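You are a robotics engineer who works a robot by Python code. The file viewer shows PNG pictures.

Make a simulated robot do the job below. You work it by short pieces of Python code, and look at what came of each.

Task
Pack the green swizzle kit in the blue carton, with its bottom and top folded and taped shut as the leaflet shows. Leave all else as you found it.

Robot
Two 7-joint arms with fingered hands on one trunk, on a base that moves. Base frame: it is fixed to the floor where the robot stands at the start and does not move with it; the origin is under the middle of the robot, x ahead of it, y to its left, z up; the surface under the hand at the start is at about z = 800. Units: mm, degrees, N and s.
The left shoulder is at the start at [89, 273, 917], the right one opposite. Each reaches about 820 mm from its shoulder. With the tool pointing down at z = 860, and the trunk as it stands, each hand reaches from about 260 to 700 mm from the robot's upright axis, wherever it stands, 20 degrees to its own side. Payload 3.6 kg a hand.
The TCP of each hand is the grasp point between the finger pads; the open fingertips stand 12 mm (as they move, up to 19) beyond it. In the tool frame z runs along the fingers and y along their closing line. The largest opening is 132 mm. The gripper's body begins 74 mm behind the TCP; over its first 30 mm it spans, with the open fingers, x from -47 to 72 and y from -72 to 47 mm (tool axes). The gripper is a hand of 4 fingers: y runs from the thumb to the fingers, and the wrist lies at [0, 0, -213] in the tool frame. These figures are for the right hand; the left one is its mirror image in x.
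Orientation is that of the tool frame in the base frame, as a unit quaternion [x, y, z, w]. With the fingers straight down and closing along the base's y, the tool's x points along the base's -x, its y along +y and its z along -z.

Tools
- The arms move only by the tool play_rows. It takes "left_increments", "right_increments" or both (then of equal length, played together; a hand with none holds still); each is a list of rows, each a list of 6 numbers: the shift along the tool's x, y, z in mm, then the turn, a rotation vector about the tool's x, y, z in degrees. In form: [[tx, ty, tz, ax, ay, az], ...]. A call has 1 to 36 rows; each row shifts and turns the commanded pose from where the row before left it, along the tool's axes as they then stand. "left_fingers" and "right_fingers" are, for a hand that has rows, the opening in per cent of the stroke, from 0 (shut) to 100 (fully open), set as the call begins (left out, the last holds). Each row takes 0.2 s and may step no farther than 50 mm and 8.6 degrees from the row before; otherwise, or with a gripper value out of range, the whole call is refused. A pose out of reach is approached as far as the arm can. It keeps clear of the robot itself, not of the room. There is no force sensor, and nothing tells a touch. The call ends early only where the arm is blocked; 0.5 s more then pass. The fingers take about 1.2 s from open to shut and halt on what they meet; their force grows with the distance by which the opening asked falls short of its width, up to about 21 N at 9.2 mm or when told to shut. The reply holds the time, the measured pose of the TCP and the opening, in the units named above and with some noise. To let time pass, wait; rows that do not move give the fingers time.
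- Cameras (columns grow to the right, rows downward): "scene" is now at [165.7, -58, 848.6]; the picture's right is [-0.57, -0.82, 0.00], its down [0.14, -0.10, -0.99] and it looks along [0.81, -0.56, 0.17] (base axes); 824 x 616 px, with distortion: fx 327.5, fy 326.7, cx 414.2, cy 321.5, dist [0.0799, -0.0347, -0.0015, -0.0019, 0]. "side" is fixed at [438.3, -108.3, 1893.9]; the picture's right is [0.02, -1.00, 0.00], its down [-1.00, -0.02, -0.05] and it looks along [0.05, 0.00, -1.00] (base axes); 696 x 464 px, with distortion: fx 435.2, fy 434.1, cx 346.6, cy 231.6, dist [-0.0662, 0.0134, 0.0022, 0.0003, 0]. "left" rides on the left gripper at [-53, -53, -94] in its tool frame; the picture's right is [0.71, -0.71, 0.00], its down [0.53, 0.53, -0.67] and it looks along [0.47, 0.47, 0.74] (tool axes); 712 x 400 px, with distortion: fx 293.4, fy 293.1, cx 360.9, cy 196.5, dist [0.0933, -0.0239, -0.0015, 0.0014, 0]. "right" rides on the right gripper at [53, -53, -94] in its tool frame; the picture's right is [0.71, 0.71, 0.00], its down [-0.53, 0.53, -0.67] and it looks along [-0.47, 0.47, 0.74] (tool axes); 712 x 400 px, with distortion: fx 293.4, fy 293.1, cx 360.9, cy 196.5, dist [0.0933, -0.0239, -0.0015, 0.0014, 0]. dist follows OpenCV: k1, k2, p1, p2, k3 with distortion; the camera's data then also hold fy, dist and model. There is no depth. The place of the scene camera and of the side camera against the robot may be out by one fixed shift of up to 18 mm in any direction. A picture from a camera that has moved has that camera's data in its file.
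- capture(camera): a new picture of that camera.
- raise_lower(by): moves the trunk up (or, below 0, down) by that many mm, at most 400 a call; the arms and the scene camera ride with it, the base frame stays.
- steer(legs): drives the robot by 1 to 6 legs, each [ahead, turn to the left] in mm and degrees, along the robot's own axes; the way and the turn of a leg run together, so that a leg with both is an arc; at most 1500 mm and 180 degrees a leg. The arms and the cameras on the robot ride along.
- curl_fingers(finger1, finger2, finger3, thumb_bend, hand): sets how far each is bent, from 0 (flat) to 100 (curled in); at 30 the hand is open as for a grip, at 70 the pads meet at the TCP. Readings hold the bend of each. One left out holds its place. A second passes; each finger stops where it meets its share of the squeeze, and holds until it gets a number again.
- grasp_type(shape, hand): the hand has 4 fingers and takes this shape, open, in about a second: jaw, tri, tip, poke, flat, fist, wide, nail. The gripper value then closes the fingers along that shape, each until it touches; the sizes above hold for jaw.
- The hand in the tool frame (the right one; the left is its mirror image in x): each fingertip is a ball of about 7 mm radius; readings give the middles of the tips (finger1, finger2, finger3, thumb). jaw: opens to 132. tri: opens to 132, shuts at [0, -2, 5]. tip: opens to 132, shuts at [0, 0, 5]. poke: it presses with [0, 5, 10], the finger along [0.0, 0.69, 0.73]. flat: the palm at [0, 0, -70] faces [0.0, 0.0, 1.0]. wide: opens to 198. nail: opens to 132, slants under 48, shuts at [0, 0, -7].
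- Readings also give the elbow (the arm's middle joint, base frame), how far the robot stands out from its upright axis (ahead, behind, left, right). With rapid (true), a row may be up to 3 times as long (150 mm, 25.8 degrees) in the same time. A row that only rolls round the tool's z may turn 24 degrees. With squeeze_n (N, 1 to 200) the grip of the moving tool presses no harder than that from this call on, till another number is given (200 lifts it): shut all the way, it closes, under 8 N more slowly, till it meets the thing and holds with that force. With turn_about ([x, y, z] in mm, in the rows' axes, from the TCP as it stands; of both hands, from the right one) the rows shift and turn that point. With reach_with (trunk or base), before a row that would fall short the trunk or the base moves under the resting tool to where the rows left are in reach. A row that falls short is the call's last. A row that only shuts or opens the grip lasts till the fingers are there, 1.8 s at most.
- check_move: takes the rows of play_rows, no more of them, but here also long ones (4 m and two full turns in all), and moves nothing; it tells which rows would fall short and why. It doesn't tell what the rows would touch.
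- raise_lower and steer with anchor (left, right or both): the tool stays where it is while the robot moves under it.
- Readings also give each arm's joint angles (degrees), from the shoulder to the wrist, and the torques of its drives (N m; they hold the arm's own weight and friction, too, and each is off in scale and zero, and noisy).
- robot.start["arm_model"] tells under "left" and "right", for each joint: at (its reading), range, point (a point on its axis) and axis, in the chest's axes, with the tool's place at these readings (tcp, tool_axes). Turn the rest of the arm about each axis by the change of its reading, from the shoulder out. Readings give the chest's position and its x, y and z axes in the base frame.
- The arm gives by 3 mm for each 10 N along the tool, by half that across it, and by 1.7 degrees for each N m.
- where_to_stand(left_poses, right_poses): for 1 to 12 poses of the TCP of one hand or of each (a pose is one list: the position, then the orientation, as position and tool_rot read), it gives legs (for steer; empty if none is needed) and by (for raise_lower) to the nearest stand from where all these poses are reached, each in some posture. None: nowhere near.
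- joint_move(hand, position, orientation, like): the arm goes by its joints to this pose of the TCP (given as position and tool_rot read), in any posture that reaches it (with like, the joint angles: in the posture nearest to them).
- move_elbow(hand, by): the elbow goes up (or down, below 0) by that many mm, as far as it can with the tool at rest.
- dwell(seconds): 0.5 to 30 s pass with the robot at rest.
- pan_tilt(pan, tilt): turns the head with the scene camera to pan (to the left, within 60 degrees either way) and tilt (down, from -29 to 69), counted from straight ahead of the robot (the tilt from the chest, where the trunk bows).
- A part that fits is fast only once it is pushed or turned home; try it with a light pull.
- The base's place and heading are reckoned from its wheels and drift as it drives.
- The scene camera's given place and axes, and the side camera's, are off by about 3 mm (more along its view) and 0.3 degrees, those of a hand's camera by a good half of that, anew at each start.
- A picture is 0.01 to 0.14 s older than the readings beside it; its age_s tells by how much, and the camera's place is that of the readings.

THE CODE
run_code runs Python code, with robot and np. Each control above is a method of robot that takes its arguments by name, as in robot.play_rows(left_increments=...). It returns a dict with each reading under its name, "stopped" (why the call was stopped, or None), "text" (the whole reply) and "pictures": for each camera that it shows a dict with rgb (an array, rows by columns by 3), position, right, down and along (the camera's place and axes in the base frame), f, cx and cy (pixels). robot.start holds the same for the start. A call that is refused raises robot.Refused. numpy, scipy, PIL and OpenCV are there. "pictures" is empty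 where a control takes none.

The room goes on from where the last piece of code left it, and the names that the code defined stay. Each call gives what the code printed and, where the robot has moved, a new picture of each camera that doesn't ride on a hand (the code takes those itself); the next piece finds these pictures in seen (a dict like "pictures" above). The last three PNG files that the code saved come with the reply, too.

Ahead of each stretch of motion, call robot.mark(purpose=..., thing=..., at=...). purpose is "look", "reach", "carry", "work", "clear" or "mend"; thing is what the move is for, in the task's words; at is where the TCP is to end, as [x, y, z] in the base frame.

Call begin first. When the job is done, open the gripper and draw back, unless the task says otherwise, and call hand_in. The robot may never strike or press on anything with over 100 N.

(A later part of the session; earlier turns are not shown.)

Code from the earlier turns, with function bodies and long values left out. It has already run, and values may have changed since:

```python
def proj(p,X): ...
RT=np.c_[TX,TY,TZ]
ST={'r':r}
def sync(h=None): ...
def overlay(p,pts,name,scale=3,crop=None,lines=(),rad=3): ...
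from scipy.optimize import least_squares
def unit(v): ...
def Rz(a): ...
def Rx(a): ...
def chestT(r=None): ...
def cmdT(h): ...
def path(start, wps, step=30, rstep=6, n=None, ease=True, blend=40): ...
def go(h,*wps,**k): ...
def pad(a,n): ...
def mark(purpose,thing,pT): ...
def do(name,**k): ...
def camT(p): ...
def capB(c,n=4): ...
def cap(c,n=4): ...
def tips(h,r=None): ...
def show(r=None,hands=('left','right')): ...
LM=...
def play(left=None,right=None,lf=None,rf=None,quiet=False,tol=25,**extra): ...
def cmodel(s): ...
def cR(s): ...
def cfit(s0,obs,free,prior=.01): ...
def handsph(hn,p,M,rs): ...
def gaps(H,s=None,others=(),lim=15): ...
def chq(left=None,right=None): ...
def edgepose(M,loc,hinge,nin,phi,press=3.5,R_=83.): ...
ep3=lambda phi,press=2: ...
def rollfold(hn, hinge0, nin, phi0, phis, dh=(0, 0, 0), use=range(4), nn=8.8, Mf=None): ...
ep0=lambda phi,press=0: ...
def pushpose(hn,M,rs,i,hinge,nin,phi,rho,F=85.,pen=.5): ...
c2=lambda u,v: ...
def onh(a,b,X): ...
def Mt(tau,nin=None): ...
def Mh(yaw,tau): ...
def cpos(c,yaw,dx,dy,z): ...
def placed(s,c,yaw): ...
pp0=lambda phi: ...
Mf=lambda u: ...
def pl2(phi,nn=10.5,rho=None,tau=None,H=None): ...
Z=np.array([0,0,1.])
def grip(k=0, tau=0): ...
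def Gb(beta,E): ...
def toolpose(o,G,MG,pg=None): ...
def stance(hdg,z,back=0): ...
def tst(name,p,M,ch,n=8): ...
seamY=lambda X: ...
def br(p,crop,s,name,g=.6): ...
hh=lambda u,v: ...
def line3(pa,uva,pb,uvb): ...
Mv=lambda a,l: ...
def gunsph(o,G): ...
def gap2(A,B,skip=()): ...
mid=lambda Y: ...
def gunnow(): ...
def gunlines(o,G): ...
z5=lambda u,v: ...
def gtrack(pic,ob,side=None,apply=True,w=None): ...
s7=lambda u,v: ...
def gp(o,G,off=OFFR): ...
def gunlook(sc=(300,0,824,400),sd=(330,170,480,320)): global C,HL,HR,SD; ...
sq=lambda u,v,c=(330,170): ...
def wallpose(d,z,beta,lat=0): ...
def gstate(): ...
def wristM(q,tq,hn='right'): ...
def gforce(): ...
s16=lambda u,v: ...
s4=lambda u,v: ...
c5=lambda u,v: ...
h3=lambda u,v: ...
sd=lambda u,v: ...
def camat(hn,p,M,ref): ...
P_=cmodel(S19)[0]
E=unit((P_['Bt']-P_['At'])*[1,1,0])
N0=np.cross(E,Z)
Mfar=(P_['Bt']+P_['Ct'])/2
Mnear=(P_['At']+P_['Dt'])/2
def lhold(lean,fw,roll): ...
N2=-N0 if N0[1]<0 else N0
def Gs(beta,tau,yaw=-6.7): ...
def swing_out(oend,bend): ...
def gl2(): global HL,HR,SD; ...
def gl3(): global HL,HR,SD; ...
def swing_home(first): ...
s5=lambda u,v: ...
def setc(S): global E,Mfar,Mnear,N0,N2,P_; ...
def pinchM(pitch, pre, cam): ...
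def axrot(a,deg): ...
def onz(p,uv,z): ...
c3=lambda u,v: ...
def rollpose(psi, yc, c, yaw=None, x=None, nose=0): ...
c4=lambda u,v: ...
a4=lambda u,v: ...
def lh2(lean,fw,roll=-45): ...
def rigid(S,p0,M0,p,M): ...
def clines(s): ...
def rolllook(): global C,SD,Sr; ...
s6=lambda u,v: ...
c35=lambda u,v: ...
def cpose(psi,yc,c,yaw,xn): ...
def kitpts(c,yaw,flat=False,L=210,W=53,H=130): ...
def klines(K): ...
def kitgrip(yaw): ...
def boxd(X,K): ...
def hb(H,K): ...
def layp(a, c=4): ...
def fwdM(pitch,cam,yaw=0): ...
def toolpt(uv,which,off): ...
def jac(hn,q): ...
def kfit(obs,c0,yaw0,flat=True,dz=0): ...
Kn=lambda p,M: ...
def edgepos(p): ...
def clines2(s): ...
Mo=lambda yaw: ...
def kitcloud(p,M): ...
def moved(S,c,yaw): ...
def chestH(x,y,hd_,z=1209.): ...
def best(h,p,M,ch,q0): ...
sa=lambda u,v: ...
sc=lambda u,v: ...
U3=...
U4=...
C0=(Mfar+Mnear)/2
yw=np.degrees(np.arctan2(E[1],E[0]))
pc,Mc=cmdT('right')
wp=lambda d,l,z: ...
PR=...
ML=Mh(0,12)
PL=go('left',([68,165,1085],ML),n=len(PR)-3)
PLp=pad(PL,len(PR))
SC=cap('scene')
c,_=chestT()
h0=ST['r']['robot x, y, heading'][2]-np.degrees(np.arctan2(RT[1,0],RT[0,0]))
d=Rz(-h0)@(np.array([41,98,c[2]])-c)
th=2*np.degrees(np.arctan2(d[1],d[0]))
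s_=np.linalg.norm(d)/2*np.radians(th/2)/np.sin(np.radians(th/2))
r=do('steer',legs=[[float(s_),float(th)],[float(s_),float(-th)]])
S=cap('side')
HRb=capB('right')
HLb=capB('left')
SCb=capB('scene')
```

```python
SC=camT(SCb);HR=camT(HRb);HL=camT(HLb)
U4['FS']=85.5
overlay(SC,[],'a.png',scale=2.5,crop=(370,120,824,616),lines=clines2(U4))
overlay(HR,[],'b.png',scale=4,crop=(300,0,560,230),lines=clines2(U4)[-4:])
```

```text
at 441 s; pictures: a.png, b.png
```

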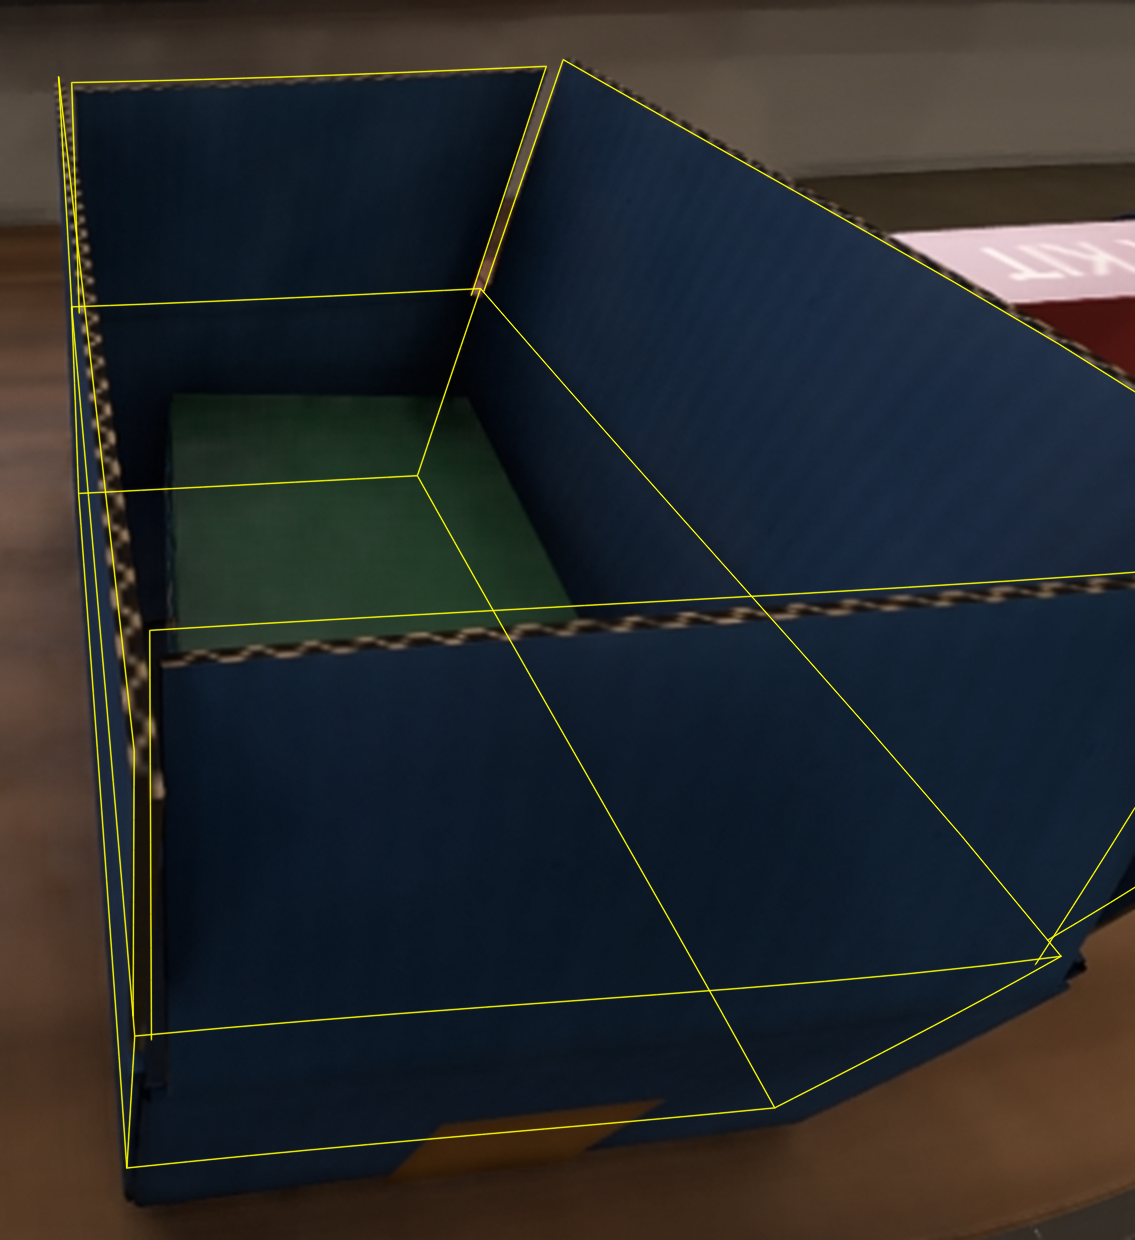

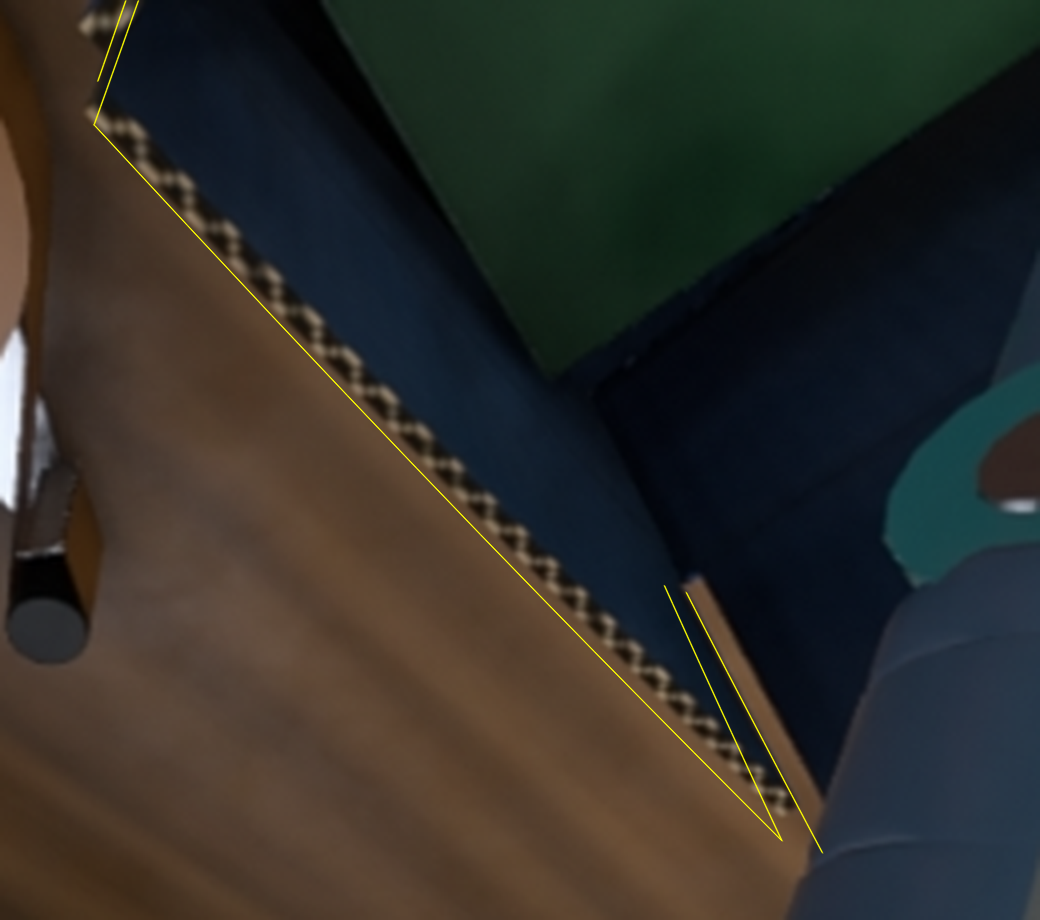

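```python
def cfit2(s0,obs,free,prior=.02):
    # obs: (pic,key or (key1,key2),uv[,weight]); a pair means: the pixel lies on that edge
    def mk(x): s=dict(s0);s.update(dict(zip(free,x)));return s
    x0=np.array([s0[k] for k in free],float)
    def res(x):
        P=cmodel(mk(x))[0];r=[]
        for o in obs:
            p,k,uv=o[:3];w=o[3] if len(o)>3 else 1
            if isinstance(k,str): r+=list(w*(proj(p,P[k])[0]-np.array(uv)))
            else:
                q=proj(p,np.linspace(P[k[0]],P[k[1]],60));i=min(np.linalg.norm(q-uv,axis=1).argmin(),58);d=unit(q[i+1]-q[i]);e=np.array(uv)-q[i];r+=[w*(d[0]*e[1]-d[1]*e[0]),0]
        return np.r_[r,prior*(x-x0)]
    o=least_squares(res,x0,loss='soft_l1');s=mk(o.x)
    print({k:round(float(s[k]),1) for k in free});print('res',[(ob[1],o.fun[2*i:2*i+2].round(1).tolist()) for i,ob in enumerate(obs)])
    s['R0']=cR(s);s['rx']=s['ry']=s['rz']=0;return s
cz=lambda x0,y0,s:(lambda u,v:((u+.5)/s-.5+x0,(v+.5)/s-.5+y0))
a_=cz(370,120,2.5);b_=cz(300,0,4);h2=cz(0,0,2)
oS=[(SC,'t1b',a_(76,90)),(SC,'t1a',a_(546,72)),(SC,'t0b',a_(567,62)),(SC,'t2a',a_(62,86)),(SC,'t2b',a_(149,786)),(SC,'t3a',a_(160,660)),(SC,('t3a','t3b'),a_(1100,582)),(SC,('t0a','t0b'),a_(1100,360)),(SC,'Db',a_(134,1196)),(SC,'Ab',a_(798,1118))]
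oR=[(HR,'t1a',b_(104,108)),(HR,'t1b',b_(790,806)),(HR,'t0b',b_(105,24)),(HR,('t2a','t2b'),h2(1350,243))]
oL=[(HL,('t2a','t2b'),h2(522,30)),(HL,('t2a','t2b'),h2(722,228)),(HL,('t3a','t3b'),h2(1120,28)),(HL,('t3a','t3b'),h2(880,252))]
for nm,ob,fr in (('scene',oS,['x','y','z','rz','t0','t1','t2','t3']),('right',oR,['x','y','rz','t1']),('left',oL,['x','y']),('all',oS+oR+oL,['x','y','z','rz','t0','t1','t2','t3','FS','FL'])):
    print(nm);U5=cfit2(U4,ob,fr);setc(U5)
print({k:v.round(1).tolist() for k,v in P_.items() if k[0] in 'tABCD'})
```

```text
scene
code14:2: RuntimeWarning: invalid value encountered in divide
  def unit(v): v=np.array(v,float);return v/np.linalg.norm(v)
{'x': 240.3, 'y': -96.6, 'z': 904.4, 'rz': 0.6, 't0': -1.2, 't1': 0.6, 't2': -1.1, 't3': 17.9}
res [('t1b', [-3.1, -0.4]), ('t1a', [0.8, -0.5]), ('t0b', [0.5, 0.0]), ('t2a', [-3.2, -1.9]), ('t2b', [0.4, 1.0]), ('t3a', [0.5, -3.7]), (('t3a', 't3b'), [-1.9, 0.0]), (('t0a', 't0b'), [0.5, 0.0]), ('Db', [0.1, -2.3]), ('Ab', [-4.9, 0.3])]
yaw -0.7 far [501.4 -14.4 904.4] near [241.4 -11.1 904.4]
right
{'x': 238.1, 'y': -102.5, 'rz': 1.1, 't1': -3.8}
res [('t1a', [-6.0, -0.8]), ('t1b', [0.8, 4.3]), ('t0b', [0.6, 0.3]), (('t2a', 't2b'), [-0.1, 0.0])]
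yaw -0.2 far [498.5 -18.1 904.7] near [238.5 -17.  904.7]
left
{'x': 245.1, 'y': -95.0}
res [(('t2a', 't2b'), [0.3, 0.0]), (('t2a', 't2b'), [-0.4, 0.0]), (('t3a', 't3b'), [-0.9, 0.0]), (('t3a', 't3b'), [1.4, 0.0])]
yaw -1.4 far [507.1 -15.7 904.7] near [247.2  -9.5 904.7]
all
{'x': 239.2, 'y': -96.7, 'z': 908.5, 'rz': 0.3, 't0': -1.4, 't1': -2.4, 't2': -1.4, 't3': 21.4, 'FS': 79.7, 'FL': 81.1}
res [('t1b', [-1.5, 0.4]), ('t1a', [0.2, 0.6]), ('t0b', [3.0, 0.6]), ('t2a', [-1.7, -1.5]), ('t2b', [-0.0, 2.4]), ('t3a', [-0.0, -4.2]), (('t3a', 't3b'), [-3.0, 0.0]), (('t0a', 't0b'), [0.3, 0.0]), ('Db', [0.5, -3.2]), ('Ab', [-0.1, 0.7]), ('t1a', [-0.2, -0.3]), ('t1b', [0.1, 4.7]), ('t0b', [-0.7, 2.0]), (('t2a', 't2b'), [-4.3, 0.0]), (('t2a', 't2b'), [1.2, 0.0]), (('t2a', 't2b'), [1.0, 0.0]), (('t3a', 't3b'), [-0.7, 0.0]), (('t3a', 't3b'), [0.9, 0.0])]
yaw -1.0 far [500.7 -15.9 908.5] near [240.7 -11.2 908.5]
{'At': [239.2, -96.7, 908.5], 'Ab': [239.2, -96.7, 806.5], 't0a': [242.1, -98.7, 989.6], 't0b': [496.1, -103.3, 989.6], 't0ha': [242.2, -96.8, 908.5], 't0hb': [496.1, -101.3, 908.5], 'Bt': [499.1, -101.4, 908.5], 'Bb': [499.1, -101.4, 806.5], 't1a': [502.5, -98.5, 985.2], 't1b': [505.5, 66.5, 985.2], 't1ha': [499.2, -98.4, 905.5], 't1hb': [502.2, 66.6, 905.5], 'Ct': [502.2, 69.6, 908.5], 'Cb': [502.2, 69.6, 806.5], 't2a': [499.3, 71.6, 989.6], 't2b': [245.3, 76.2, 989.6], 't2ha': [499.2, 69.6, 908.5], 't2hb': [245.3, 74.2, 908.5], 'Dt': [242.3, 74.3, 908.5], 'Db': [242.3, 74.3, 806.5], 't3a': [271.3, 70.7, 979.8], 't3b': [268.3, -94.2, 979.8], 't3ha': [242.2, 71.3, 905.5], 't3hb': [239.2, -93.7, 905.5]}
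at 441 s; pictures: none, as the robot has not moved
```

```python
U4['FS']=83.;U4['t3']=19.
UR=cfit2(U4,oR,['x','y','z'],prior=.3);setc(UR)
UL=cfit2(U4,oL,['x','y'],prior=.1);setc(UL)
US=cfit2(U4,oS,['x','y','z','rz','t3'],prior=.1);setc(US)
for nm,(pic,ob) in dict(far=(HR,[b_(104,108),b_(790,806),b_(440,458)])).items():
    for z in (983,985,987): print(z,[onz(pic,uv,z).round(1)[:2].tolist() for uv in ob])
```

```text
{'x': 238.9, 'y': -97.3, 'z': 903.1}
res [('t1a', [-0.0, -9.4]), ('t1b', [-0.5, 0.3]), ('t0b', [0.2, 1.3]), (('t2a', 't2b'), [-0.2, 0.0])]
yaw -1.4 far [500.9 -18.  903.1] near [240.9 -11.8 903.1]
{'x': 241.1, 'y': -94.9}
res [(('t2a', 't2b'), [0.3, 0.0]), (('t2a', 't2b'), [-0.4, 0.0]), (('t3a', 't3b'), [-0.9, 0.0]), (('t3a', 't3b'), [1.4, 0.0])]
yaw -1.4 far [503.1 -15.6 904.7] near [243.2  -9.4 904.7]
{'x': 239.4, 'y': -96.5, 'z': 905.5, 'rz': 0.5, 't3': 19.4}
res [('t1b', [-2.3, 0.8]), ('t1a', [0.4, 0.9]), ('t0b', [-0.0, -1.1]), ('t2a', [-2.1, -3.3]), ('t2b', [1.4, 0.2]), ('t3a', [-0.1, -2.3]), (('t3a', 't3b'), [-4.2, 0.0]), (('t0a', 't0b'), [-0.1, 0.0]), ('Db', [0.1, -1.8]), ('Ab', [-3.2, 1.6])]
yaw -0.9 far [500.7 -15.1 905.5] near [240.7 -11.  905.5]
983 [[503.0, -98.2], [503.7, 64.5], [503.3, -35.0]]
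985 [[502.6, -98.3], [503.2, 62.3], [502.8, -36.0]]
987 [[502.1, -98.5], [502.7, 60.1], [502.4, -36.9]]
at 441 s; pictures: none, as the robot has not moved
```

```python
UR['x']+=1.;setc(UR);yw=np.degrees(np.arctan2(E[1],E[0]))
MRl=lambda lean:Rz(yw)@Rx(lean)@Mo(-135)
Mf1=MRl(15);H1=Mfar-3*Z+8*N0
ep=lambda phi,press=3.5:(edgepose(Mf1,[0,0,11.1],H1,-E,phi,press),Mf1)
p0=ep(-1,0)[0];print(p0)
PA=go('right',(p0+[2,-4,30],Mf1),(p0+[0,0,2],Mf1),step=25,blend=10)
PB=[ep(-1),ep(3),ep(10),ep(20),ep(32),ep(45),ep(58),ep(71),ep(84),ep(95),ep(102)]
print(len(PA),chq(right=PA+PB))
HLs=handsph('left',*cmdT('left'),[76,9,76,9])
for (p,M),ph_ in zip(PA[-2:]+PB,[0,0,0,3,10,20,32,45,58,71,84,95,102]):
    s=dict(UR);s['t1']=ph_;print(ph_,p.round(0),gaps(handsph('right',p,M,9.6),s,[HLs],lim=15))
```

```text
yaw -1.4 far [501.9 -18.  903.1] near [241.9 -11.8 903.1]
[503.  -28.9 993.8]
11 every row is in reach
0 [ 504.  -30. 1005.] {'t1': (6.2, 'f4.0')}
0 [503. -29. 996.] {'t1': (-1.9, 'f4.0')}
0 [503. -29. 990.] {'t1': (-4.6, 'f4.0')}
3 [497. -29. 990.] {'t1': (-3.2, 'f3.0')}
10 [487. -29. 989.] {'t1': (-3.2, 'f3.0')}
20 [473. -28. 985.] {'t1': (-3.4, 'f3.0')}
32 [458. -28. 978.] {'t1': (-3.9, 'f3.0')}
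45 [443. -27. 966.] {'t1': (-4.8, 'f3.0')}
58 [431. -27. 951.] {'t1': (-5.9, 'f3.0')}
71 [423. -27. 934.] {'t1': (-7.2, 'f3.0')}
84 [419. -27. 916.] {'t0': (6.5, 'palm'), 't1': (-8.7, 'f3.0')}
95 [419. -27. 900.] {'t0': (5.4, 'palm'), 't1': (-10.0, 'f3.0')}
102 [420. -27. 890.] {'t0': (5.5, 'palm'), 't1': (-9.2, 'f3.0')}
at 441 s; pictures: scene, side
```

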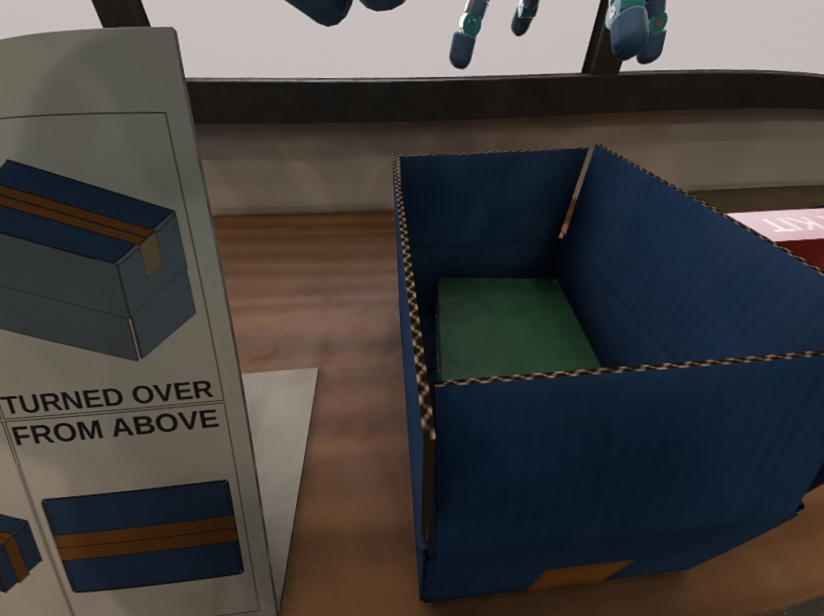

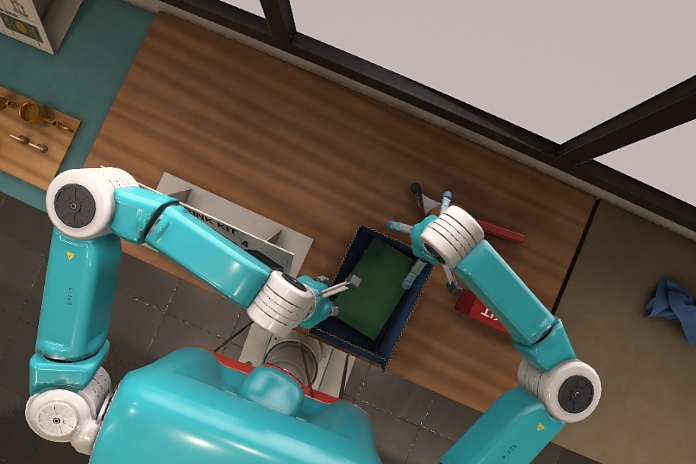

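```python
H1=Mfar-3*Z;p0=ep(-1,0)[0]
mark('reach','far short top flap',p0)
do('grasp_type',shape='jaw',hand='right')
PA=go('right',(p0+[2,-4,34],Mf1),(p0+[0,0,3],Mf1),step=25,blend=10)
play(right=PA,rf=5);print(np.array(ST['r']['right_fingertips']).round(1))
HR=cap('right');SC=cap('scene')
overlay(HR,tips('right'),'b.png',scale=2,lines=clines2(UR)[-4:]);overlay(SC,tips('right'),'a.png',scale=4,crop=(370,40,650,260),lines=clines2(US)[-4:])
```

```text
t 444.6 stopped None []
right T [502.9 -21.5 995.4] x [-0.69, 0.7, 0.18] y [0.72, 0.66, 0.19] z [0.01, 0.26, -0.96] w 10.0 jaw [71.0, 70.0, 71.0, 67.0]
   err [-0.3 -0.5 -1.4] [ 0.3 -0.1 -0. ] q [64.9, 47.7, -54.2, 103.2, 85.0, -85.3, 24.9] elb [ 368.7 -332.3 1160.4] leaf 229 tq [12.54, 4.55, 5.59, 1.37, 0.01, 0.16, -0.04]
chest [  39.8   87.5 1209.9] heading 4.1
[[ 5.8 -0.2  2.4]
 [-0.9  7.8  4.3]
 [-6.2  0.   3.5]
 [ 0.4 -8.8  2.4]]
at 445 s; pictures: scene, side, b.png, a.png
```

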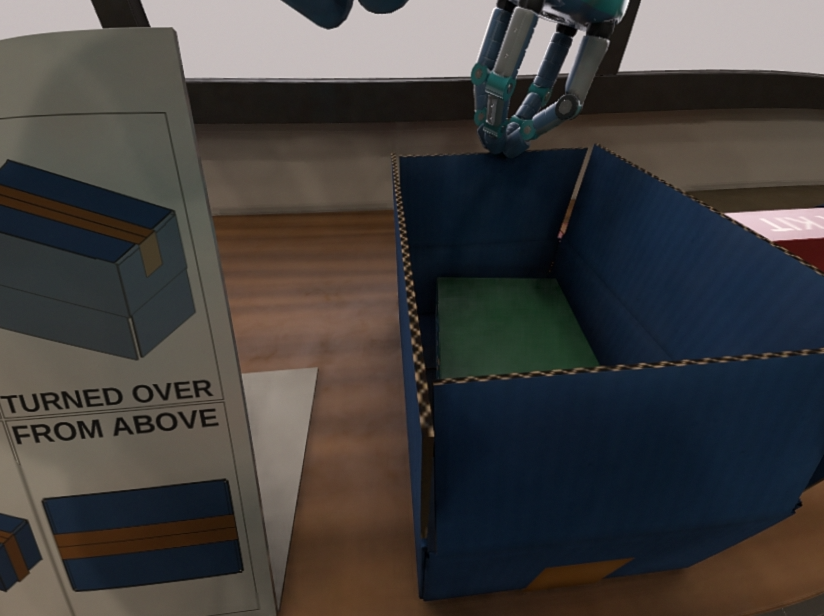

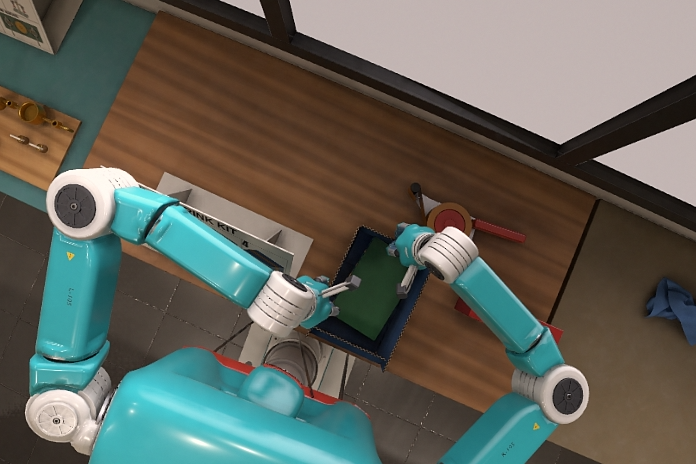

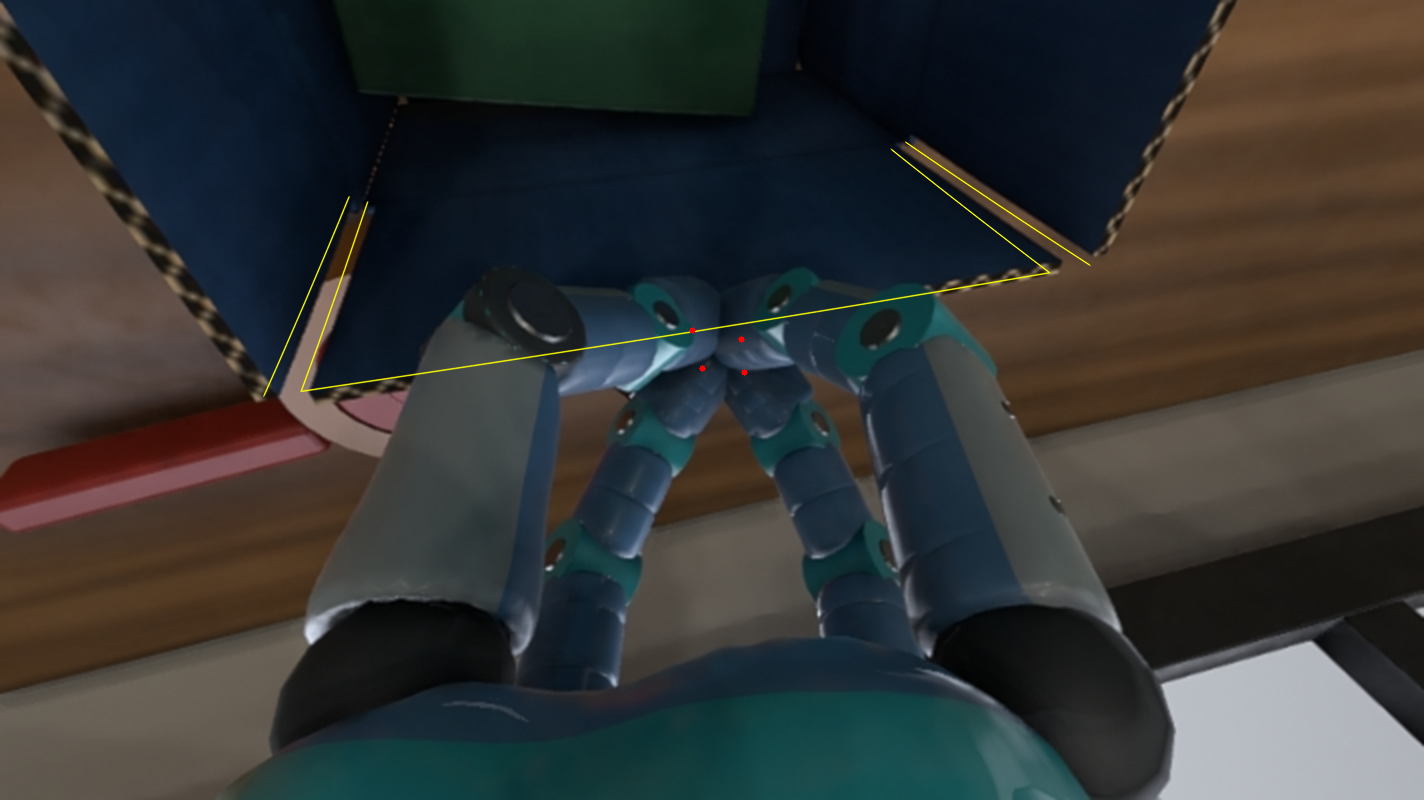

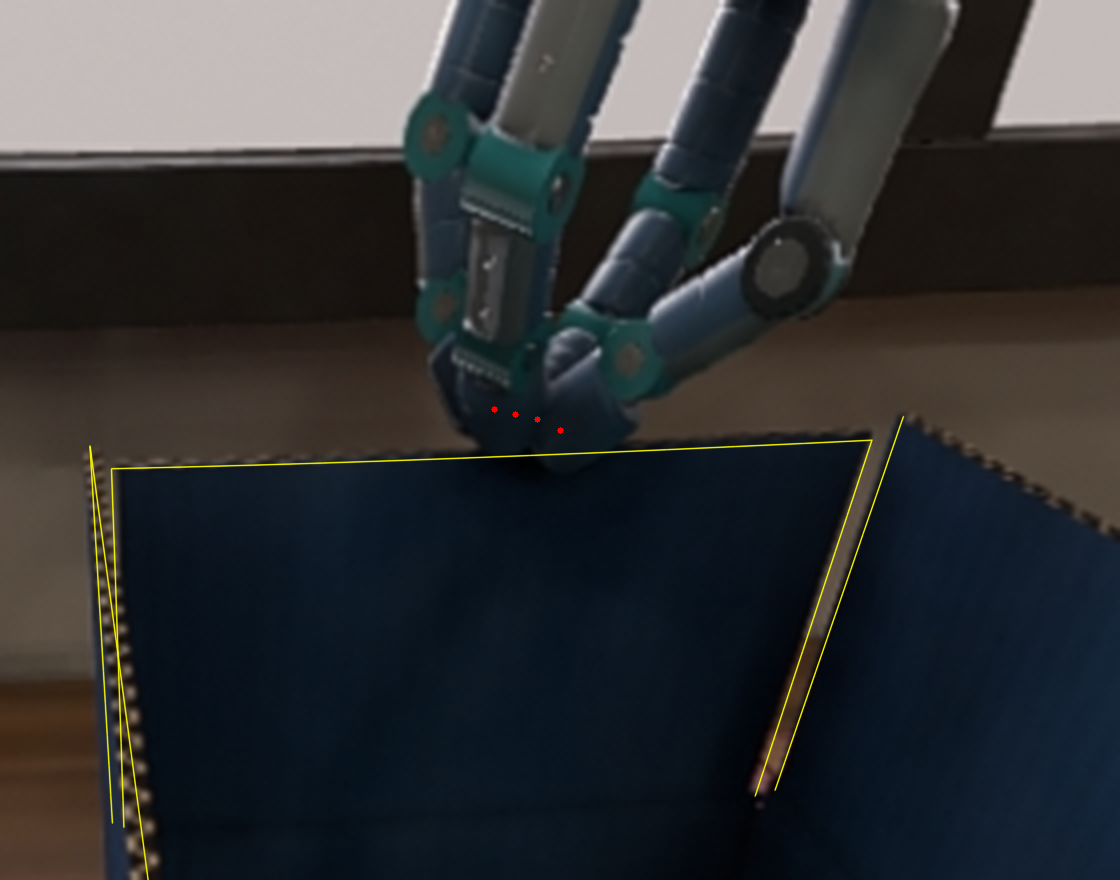

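```python
ep=lambda phi,press=3.5:(edgepose(Mf1,[0,0,10.3],H1,-E,phi,press),Mf1)
PB=[ep(-1),ep(3),ep(10),ep(20),ep(32),ep(45),ep(58),ep(71),ep(84),ep(95),ep(102)]
mark('work','far short top flap',PB[-1][0]);assert chq(right=PB).startswith('every')
play(right=PB)
HR=cap('right');SC=cap('scene');s=dict(US);s['t1']=105
overlay(SC,tips('right'),'a.png',scale=2.5,crop=(370,40,824,460),lines=clines2(s)[-4:]);br(HR,(0,0,712,400),2,'b.png')
```

```text
t 447.3 stopped None []
right T [419.6 -19.5 888.8] x [-0.69, 0.7, 0.19] y [0.72, 0.66, 0.19] z [0.01, 0.27, -0.96] w 8.3 jaw [68.0, 68.0, 67.0, 67.0]
   err [-1.  -0.7 -0.5] [ 0.4 -0.  -0. ] q [52.1, 47.9, -62.8, 116.8, 69.5, -76.3, 34.7] elb [ 333.9 -352.2 1097.4] leaf 213 tq [9.89, 5.2, 4.56, 1.83, -0.22, -0.1, 0.0]
chest [  39.6   87.7 1210. ] heading 4.1
at 447 s; pictures: scene, side, a.png, b.png
```

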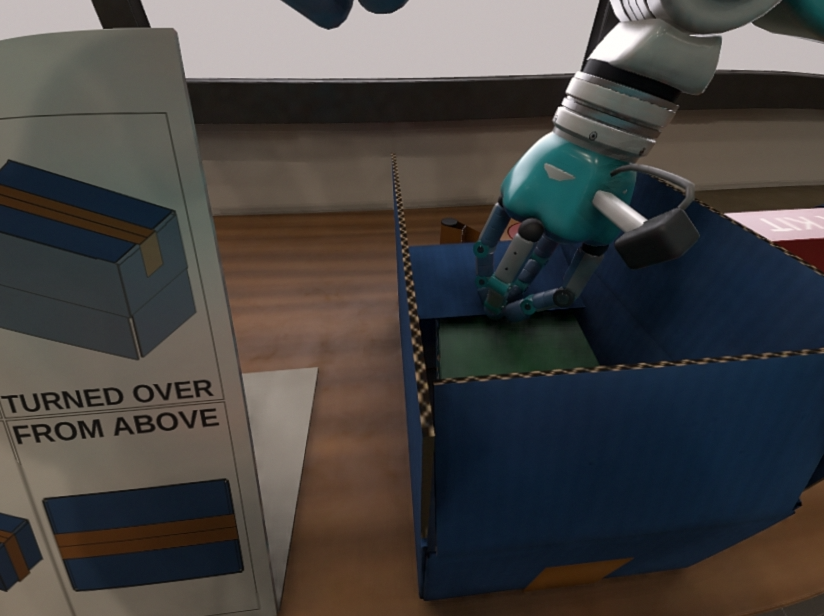

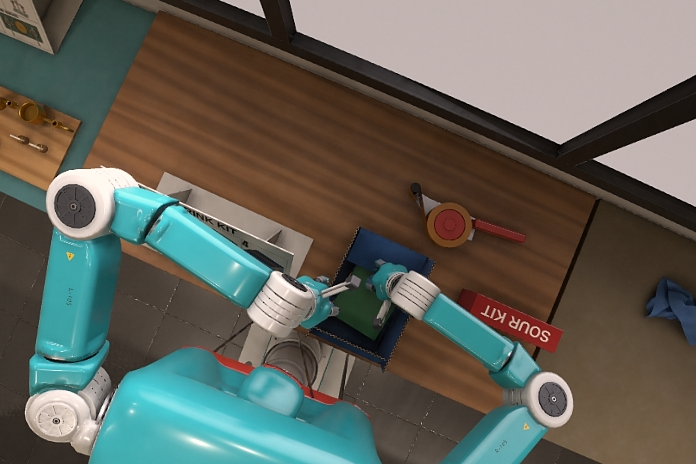

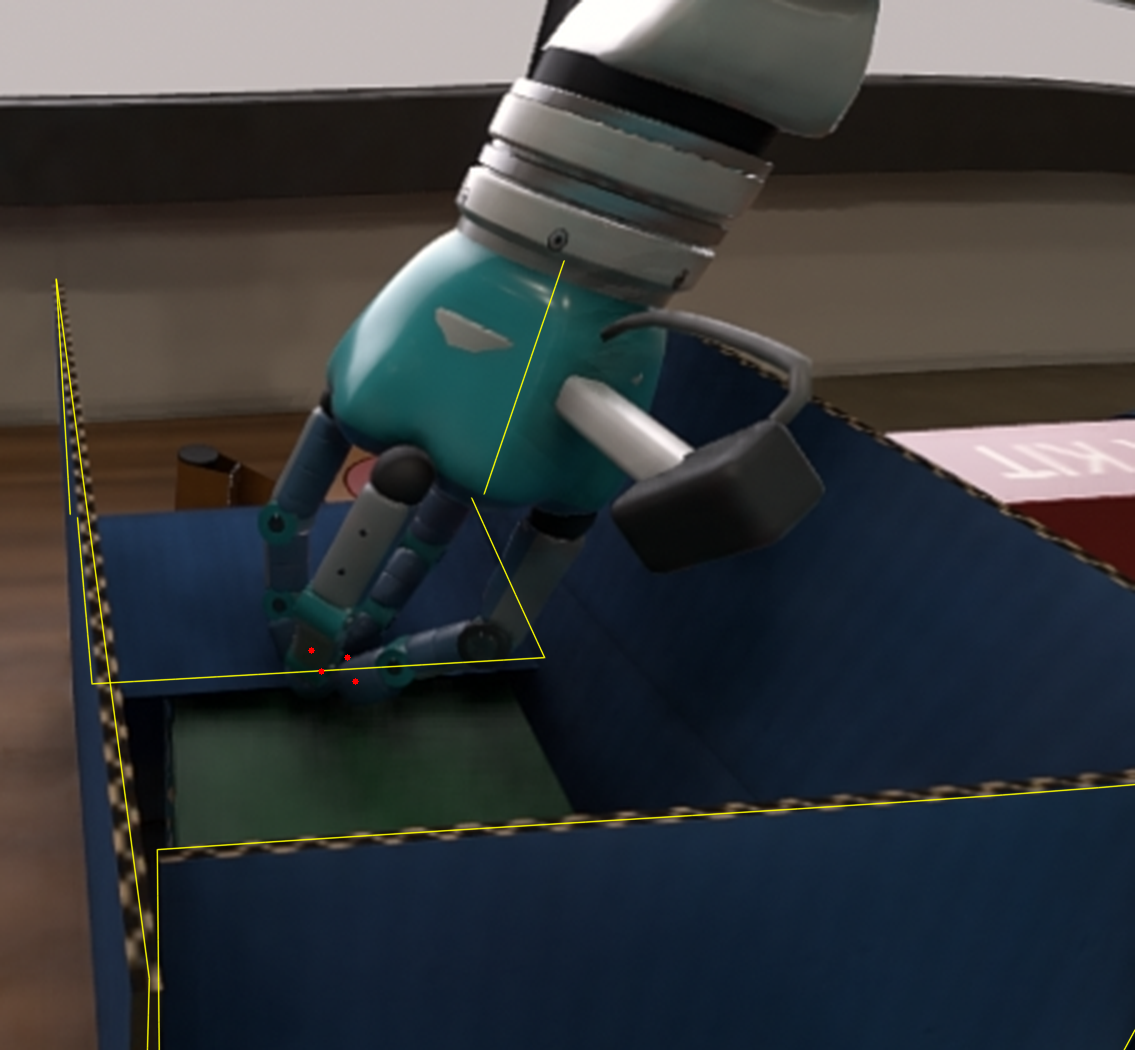

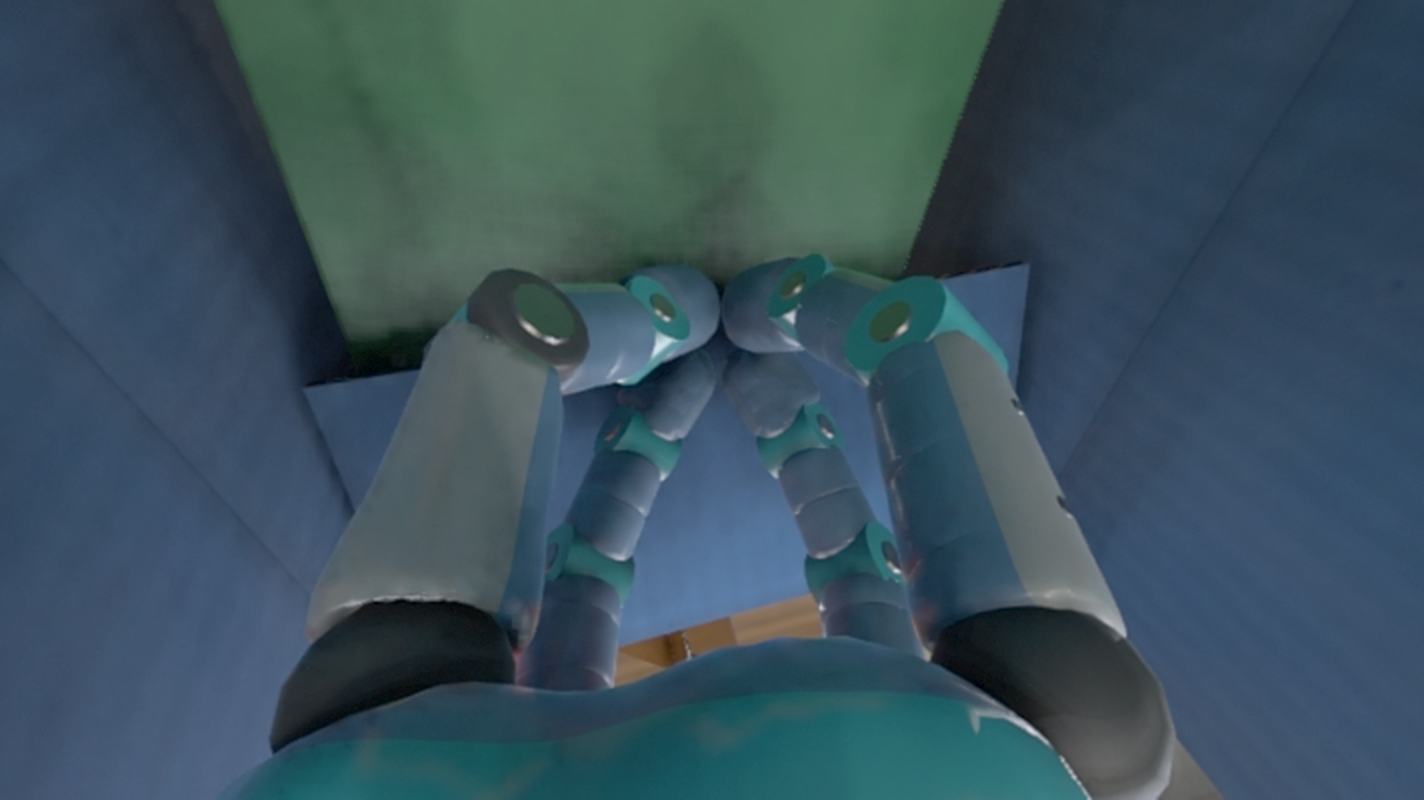

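```python
def frame(S):
    P=cmodel(S)[0];e=unit((P['Bt']-P['At'])*[1,1,0]);return (P['At']+P['Ct'])/2,e,np.cross(Z,e)
CL,EL,NL=frame(UL);CR,ER,NR=frame(UR)
MLv=Mh(yw,0);rsL=[76,9,76,9]
pLh=CL+40*NL+Z*(-3+1.5+7+4.5-2.5)
HLh=handsph('left',pLh,MLv,rsL);print(pLh)
s=dict(UL);s['t1']=s['t3']=92
for ph_ in (45,55,60,65,70,80,90): s['t0']=ph_;print(ph_,gaps(HLh,s,lim=6))
for lean in (35,45,52):
  for x in (70,95):
    M=MRl(lean);Hh=CR+x*ER-85.5*NR;o=[]
    for ph_ in (0,30,60,90):
        p=pushpose('right',M,12.5,3,Hh,NR,ph_,77-.2*ph_);s=dict(UR);s.update(t1=92,t3=92,t0=ph_)
        g=gaps(handsph('right',p,M,12.5),s,[HLh],lim=25);o.append((p.round(0).tolist(),g.get('hand'),g.get('t0')))
    print(lean,x,o)
```

```text
[374.1  27.5 912.2]
45 {'t1': (-2.6, 'f1.0'), 't2': (-2.1, 'f2.4'), 't3': (-2.6, 'f3.0')}
55 {'t1': (-2.6, 'f1.0'), 't2': (-2.1, 'f2.4'), 't3': (-2.6, 'f3.0')}
60 {'t0': (3.1, 'f4.4'), 't1': (-2.6, 'f1.0'), 't2': (-2.1, 'f2.4'), 't3': (-2.6, 'f3.0')}
65 {'t0': (1.2, 'f4.4'), 't1': (-2.6, 'f1.0'), 't2': (-2.1, 'f2.4'), 't3': (-2.6, 'f3.0')}
70 {'t0': (3.7, 'f4.4'), 't1': (-2.6, 'f1.0'), 't2': (-2.1, 'f2.4'), 't3': (-2.6, 'f3.0')}
80 {'t1': (-2.6, 'f1.0'), 't2': (-2.1, 'f2.4'), 't3': (-2.6, 'f3.0')}
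90 {'t1': (-2.6, 'f1.0'), 't2': (-2.1, 'f2.4'), 't3': (-2.6, 'f3.0')}
35 70 [([448.0, -121.0, 989.0], None, (-0.8, 'f2.0')), ([449.0, -77.0, 982.0], (7.7, 'f1.2', 'cam'), (-0.6, 'f2.0')), ([450.0, -46.0, 953.0], (-10.0, 'f1.4', 'cam'), (-0.5, 'f3.0')), ([450.0, -39.0, 922.0], (1.2, 'palm', 'cam'), (-0.5, 'f3.0'))]
35 95 [([473.0, -122.0, 989.0], None, (-0.8, 'f2.0')), ([474.0, -78.0, 982.0], (13.1, 'f1.3', 'cam'), (-0.6, 'f2.0')), ([475.0, -47.0, 953.0], (-7.2, 'f1.4', 'cam'), (-0.5, 'f3.0')), ([475.0, -40.0, 922.0], (5.8, 'f1.6', 'cam'), (-0.5, 'f3.0'))]
45 70 [([448.0, -120.0, 990.0], None, (-0.8, 'f2.0')), ([449.0, -76.0, 981.0], (9.4, 'f1.2', 'cam'), (-0.7, 'f2.0')), ([450.0, -48.0, 954.0], (-4.3, 'f1.4', 'cam'), (-0.5, 'f3.0')), ([450.0, -41.0, 922.0], (14.0, 'f1.5', 'cam'), (-0.5, 'f3.0'))]
45 95 [([473.0, -121.0, 990.0], None, (-0.8, 'f2.0')), ([474.0, -76.0, 981.0], (16.7, 'f1.2', 'cam'), (-0.7, 'f2.0')), ([475.0, -49.0, 954.0], (-2.1, 'f1.4', 'cam'), (-0.5, 'f3.0')), ([475.0, -41.0, 922.0], (15.9, 'f1.5', 'cam'), (-0.5, 'f3.0'))]
52 70 [([448.0, -119.0, 990.0], None, (-0.8, 'f1.0')), ([449.0, -75.0, 980.0], (10.9, 'f1.2', 'cam'), (-0.7, 'f1.0')), ([450.0, -49.0, 954.0], (1.2, 'f1.4', 'cam'), (-0.5, 'f4.0')), ([450.0, -42.0, 923.0], (20.2, 'f1.5', 'cam'), (-0.5, 'f3.0'))]
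52 95 [([473.0, -120.0, 990.0], None, (-0.8, 'f1.0')), ([474.0, -76.0, 980.0], (18.0, 'f1.2', 'cam'), (-0.7, 'f1.0')), ([475.0, -50.0, 954.0], (3.0, 'f1.4', 'cam'), (-0.5, 'f4.0')), ([475.0, -42.0, 923.0], (21.6, 'f1.4', 'cam'), (-0.5, 'f3.0'))]
at 447 s; pictures: none, as the robot has not moved
```

```python
for ll,lat in ((0,40),(8,34)):
  Ml=Mh(yw,ll);pl=CL+lat*NL+Z*7.5;Hl=handsph('left',pl,Ml,rsL)
  s=dict(UL);s['t1']=s['t3']=92;s['t0']=65;print('left',ll,gaps(Hl,s,lim=6))
  for lean in (45,55):
    for x in (-50,-30,0,108):
      M=MRl(lean);Hh=CR+x*ER-85.5*NR;o=[]
      for ph_ in (30,45,60,75,90):
        p=pushpose('right',M,12.5,3,Hh,NR,ph_,77-.2*ph_);s=dict(UR);s.update(t1=92,t3=92,t0=ph_)
        g=gaps(handsph('right',p,M,12.5),s,[Hl],lim=35);o.append(g.get('hand',(99,)))
      print(lean,x,min(o))
```

```text
left 0 {'t0': (1.2, 'f4.4'), 't1': (-2.6, 'f1.0'), 't2': (-2.1, 'f2.4'), 't3': (-2.6, 'f3.0')}
45 -50 (14.8, 'f2.2', 'f4.4')
45 -30 (5.3, 'f2.2', 'f4.4')
45 0 (3.6, 'f1.0', 'f4.4')
45 108 (6.5, 'f1.4', 'cam')
55 -50 (18.4, 'f2.2', 'f4.4')
55 -30 (8.8, 'f2.0', 'f4.4')
55 0 (5.4, 'f1.0', 'f4.4')
55 108 (12.6, 'f1.4', 'cam')
left 8 {'t0': (3.4, 'f4.4'), 't1': (-2.6, 'f1.0'), 't2': (-5.6, 'f2.7'), 't3': (-2.6, 'f3.0')}
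45 -50 (14.6, 'f2.3', 'f4.4')
45 -30 (5.0, 'f2.1', 'f4.4')
45 0 (4.1, 'f1.1', 'f4.4')
45 108 (14.6, 'f1.4', 'cam')
55 -50 (18.7, 'f2.2', 'f4.4')
55 -30 (8.3, 'f2.1', 'f4.4')
55 0 (6.0, 'f1.0', 'f4.4')
55 108 (21.4, 'f1.4', 'cam')
at 447 s; pictures: none, as the robot has not moved
```

```python
MLv=Mh(yw,4);Hh0=CR+105*ER-85.5*NR
pq=lambda phi,lean=55,rho=None:(pushpose('right',MRl(lean),12.5,3,Hh0,NR,phi,77-.2*max(phi,0) if rho is None else rho),MRl(lean))
pr0,Mr0=pq(0,rho=75)
PR=[ep(92,2),ep(76,0),ep(58,-3)]
PR+=path(PR[-1],[([450,-30,1020],MRl(22)),([470,-110,1035],MRl(42)),(pr0+[0,-18,12],MRl(53)),(pr0+[0,-5,0],Mr0)],step=32,rstep=7,blend=18)
lp=lambda xn,zb,lat:(np.r_[(CL+(xn+76)*EL+lat*NL)[:2],zb+4.5+.7],MLv)   # near fingertip at xn (from the centre), ball centre at height zb
pl0=lp(-107.5,996,33)
PL=[cmdT('left')]*5+go('left',(pl0[0]+[0,6,35],MLv),pl0,n=len(PR)-5,blend=15)
print(len(PR),chq(left=PL,right=PR))
s=dict(UR);s['t1']=53;s['t3']=19
for (pl,Ml),(pr,Mr) in zip(PL,PR): print(pr.round(0),pl.round(0),gaps(handsph('right',pr,Mr,12.5),s,[handsph('left',pl,Ml,rsL)],lim=12),gaps(handsph('left',pl,Ml,rsL),s,lim=10))
```

```text
12 every row is in reach
[419. -19. 905.] [ 339.   81. 1085.] {'t1': (-8.7, 'f2.4')} {}
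[421. -19. 930.] [ 339.   81. 1085.] {'t1': (-9.1, 'f3.3')} {}
[431. -19. 957.] [ 339.   81. 1085.] {'t1': (-7.3, 'f3.0')} {}
[435. -21. 968.] [ 339.   81. 1085.] {'t1': (3.8, 'f3.0')} {}
[442. -25. 993.] [ 339.   81. 1085.] {} {}
[ 450.  -34. 1017.] [ 339.   75. 1080.] {} {}
[ 457.  -57. 1025.] [ 340.   63. 1068.] {} {}
[ 463.  -84. 1030.] [ 341.   48. 1055.] {} {}
[ 470. -109. 1031.] [ 342.   34. 1042.] {} {}
[ 478. -127. 1014.] [ 342.   26. 1025.] {} {}
[ 483. -133.  996.] [ 342.   23. 1009.] {} {}
[ 483. -126.  988.] [ 342.   21. 1001.] {'t0': (4.3, 'f2.0')} {'t3': (8.0, 'f3.0')}
at 447 s; pictures: scene, side
```

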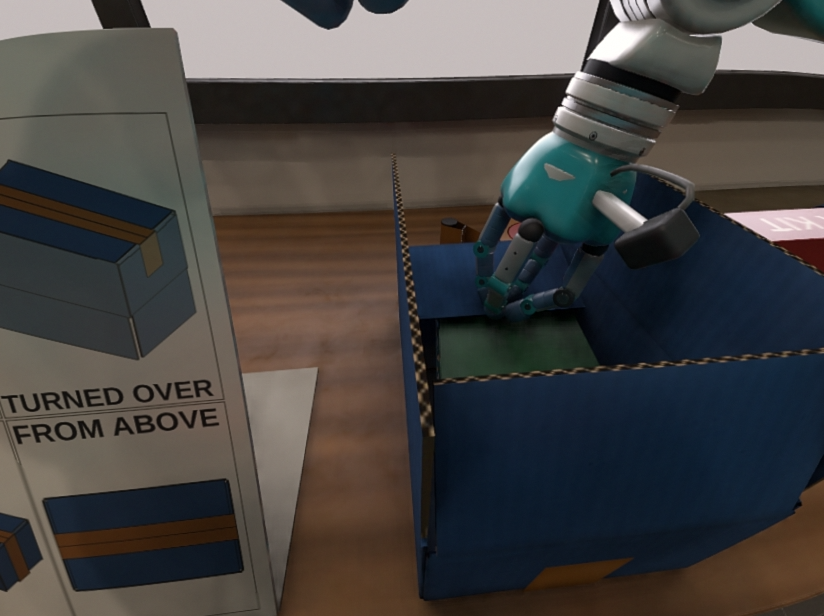

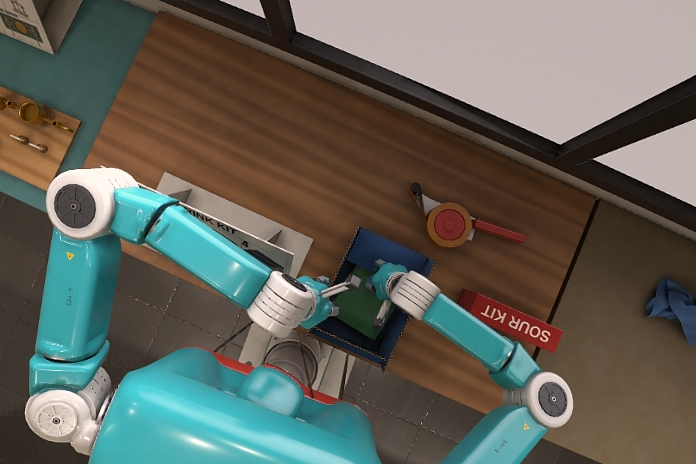

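```python
mark('reach','short top flaps',pl0[0])
do('curl_fingers',finger1=28,finger2=69,finger3=28,thumb_bend=69,hand='left')
play(left=PL,right=PR,rf=10)
print(np.array(ST['r']['left_fingertips']).round(1),np.array(ST['r']['right_fingertips']).round(1))
HL=cap('left');SC=cap('scene');S=cap('side');s=dict(US);s['t1']=53;s2=dict(UL);s2['t1']=53
overlay(SC,np.r_[tips('right'),tips('left')],'a.png',scale=2.5,crop=(340,0,824,460),lines=clines2(s)[-4:]);overlay(HL,tips('left'),'b.png',scale=2,lines=clines2(s2)[-4:])
overlay(S,np.r_[tips('right'),tips('left')],'c.png',scale=5,crop=(270,190,480,385),lines=clines2(s2)[-4:])
```

```text
t 451.4 stopped None []
left T [ 340.2   21.1 1001.3] x [-1.0, 0.03, 0.0] y [0.03, 1.0, -0.07] z [-0.0, -0.07, -1.0] w 60.0 fingers [28.0, 69.0, 28.0, 69.0]
   err [-2.2 -0.2  0.1] [-0.   0.  -0.2] q [100.3, 12.9, -82.5, 99.4, -84.6, 74.5, 9.8] elb [ 366.9  320.6 1270. ] leaf 146 tq [12.0, 4.29, 5.6, -0.72, 0.0, -0.08, 0.02]
right T [ 483.1 -126.   988.3] x [-0.7, 0.42, 0.58] y [0.72, 0.38, 0.58] z [0.02, 0.82, -0.57] w 14.4 jaw [67.0, 66.0, 66.0, 65.0]
   err [-0.2 -0.4  0.1] [ 0.3 -0.2 -0.1] q [27.2, 64.6, -27.7, 103.5, 116.2, -62.9, -17.8] elb [ 229.2 -446.2 1102. ] leaf 361 tq [9.39, 8.91, 5.46, 2.37, 0.35, 0.37, 0.02]
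chest [  39.8   87.5 1210. ] heading 4.1
[[-75.3  -0.5   4.7]
 [  0.2   7.5   6.4]
 [ 75.1   0.6   3.9]
 [  0.   -7.9   4.8]] [[ 12.8  -0.7   5.2]
 [ -1.1  13.2   5. ]
 [-13.2  -0.8   4.9]
 [  0.  -12.9   5.3]]
at 451 s; pictures: scene, side, a.png, b.png, c.png
```

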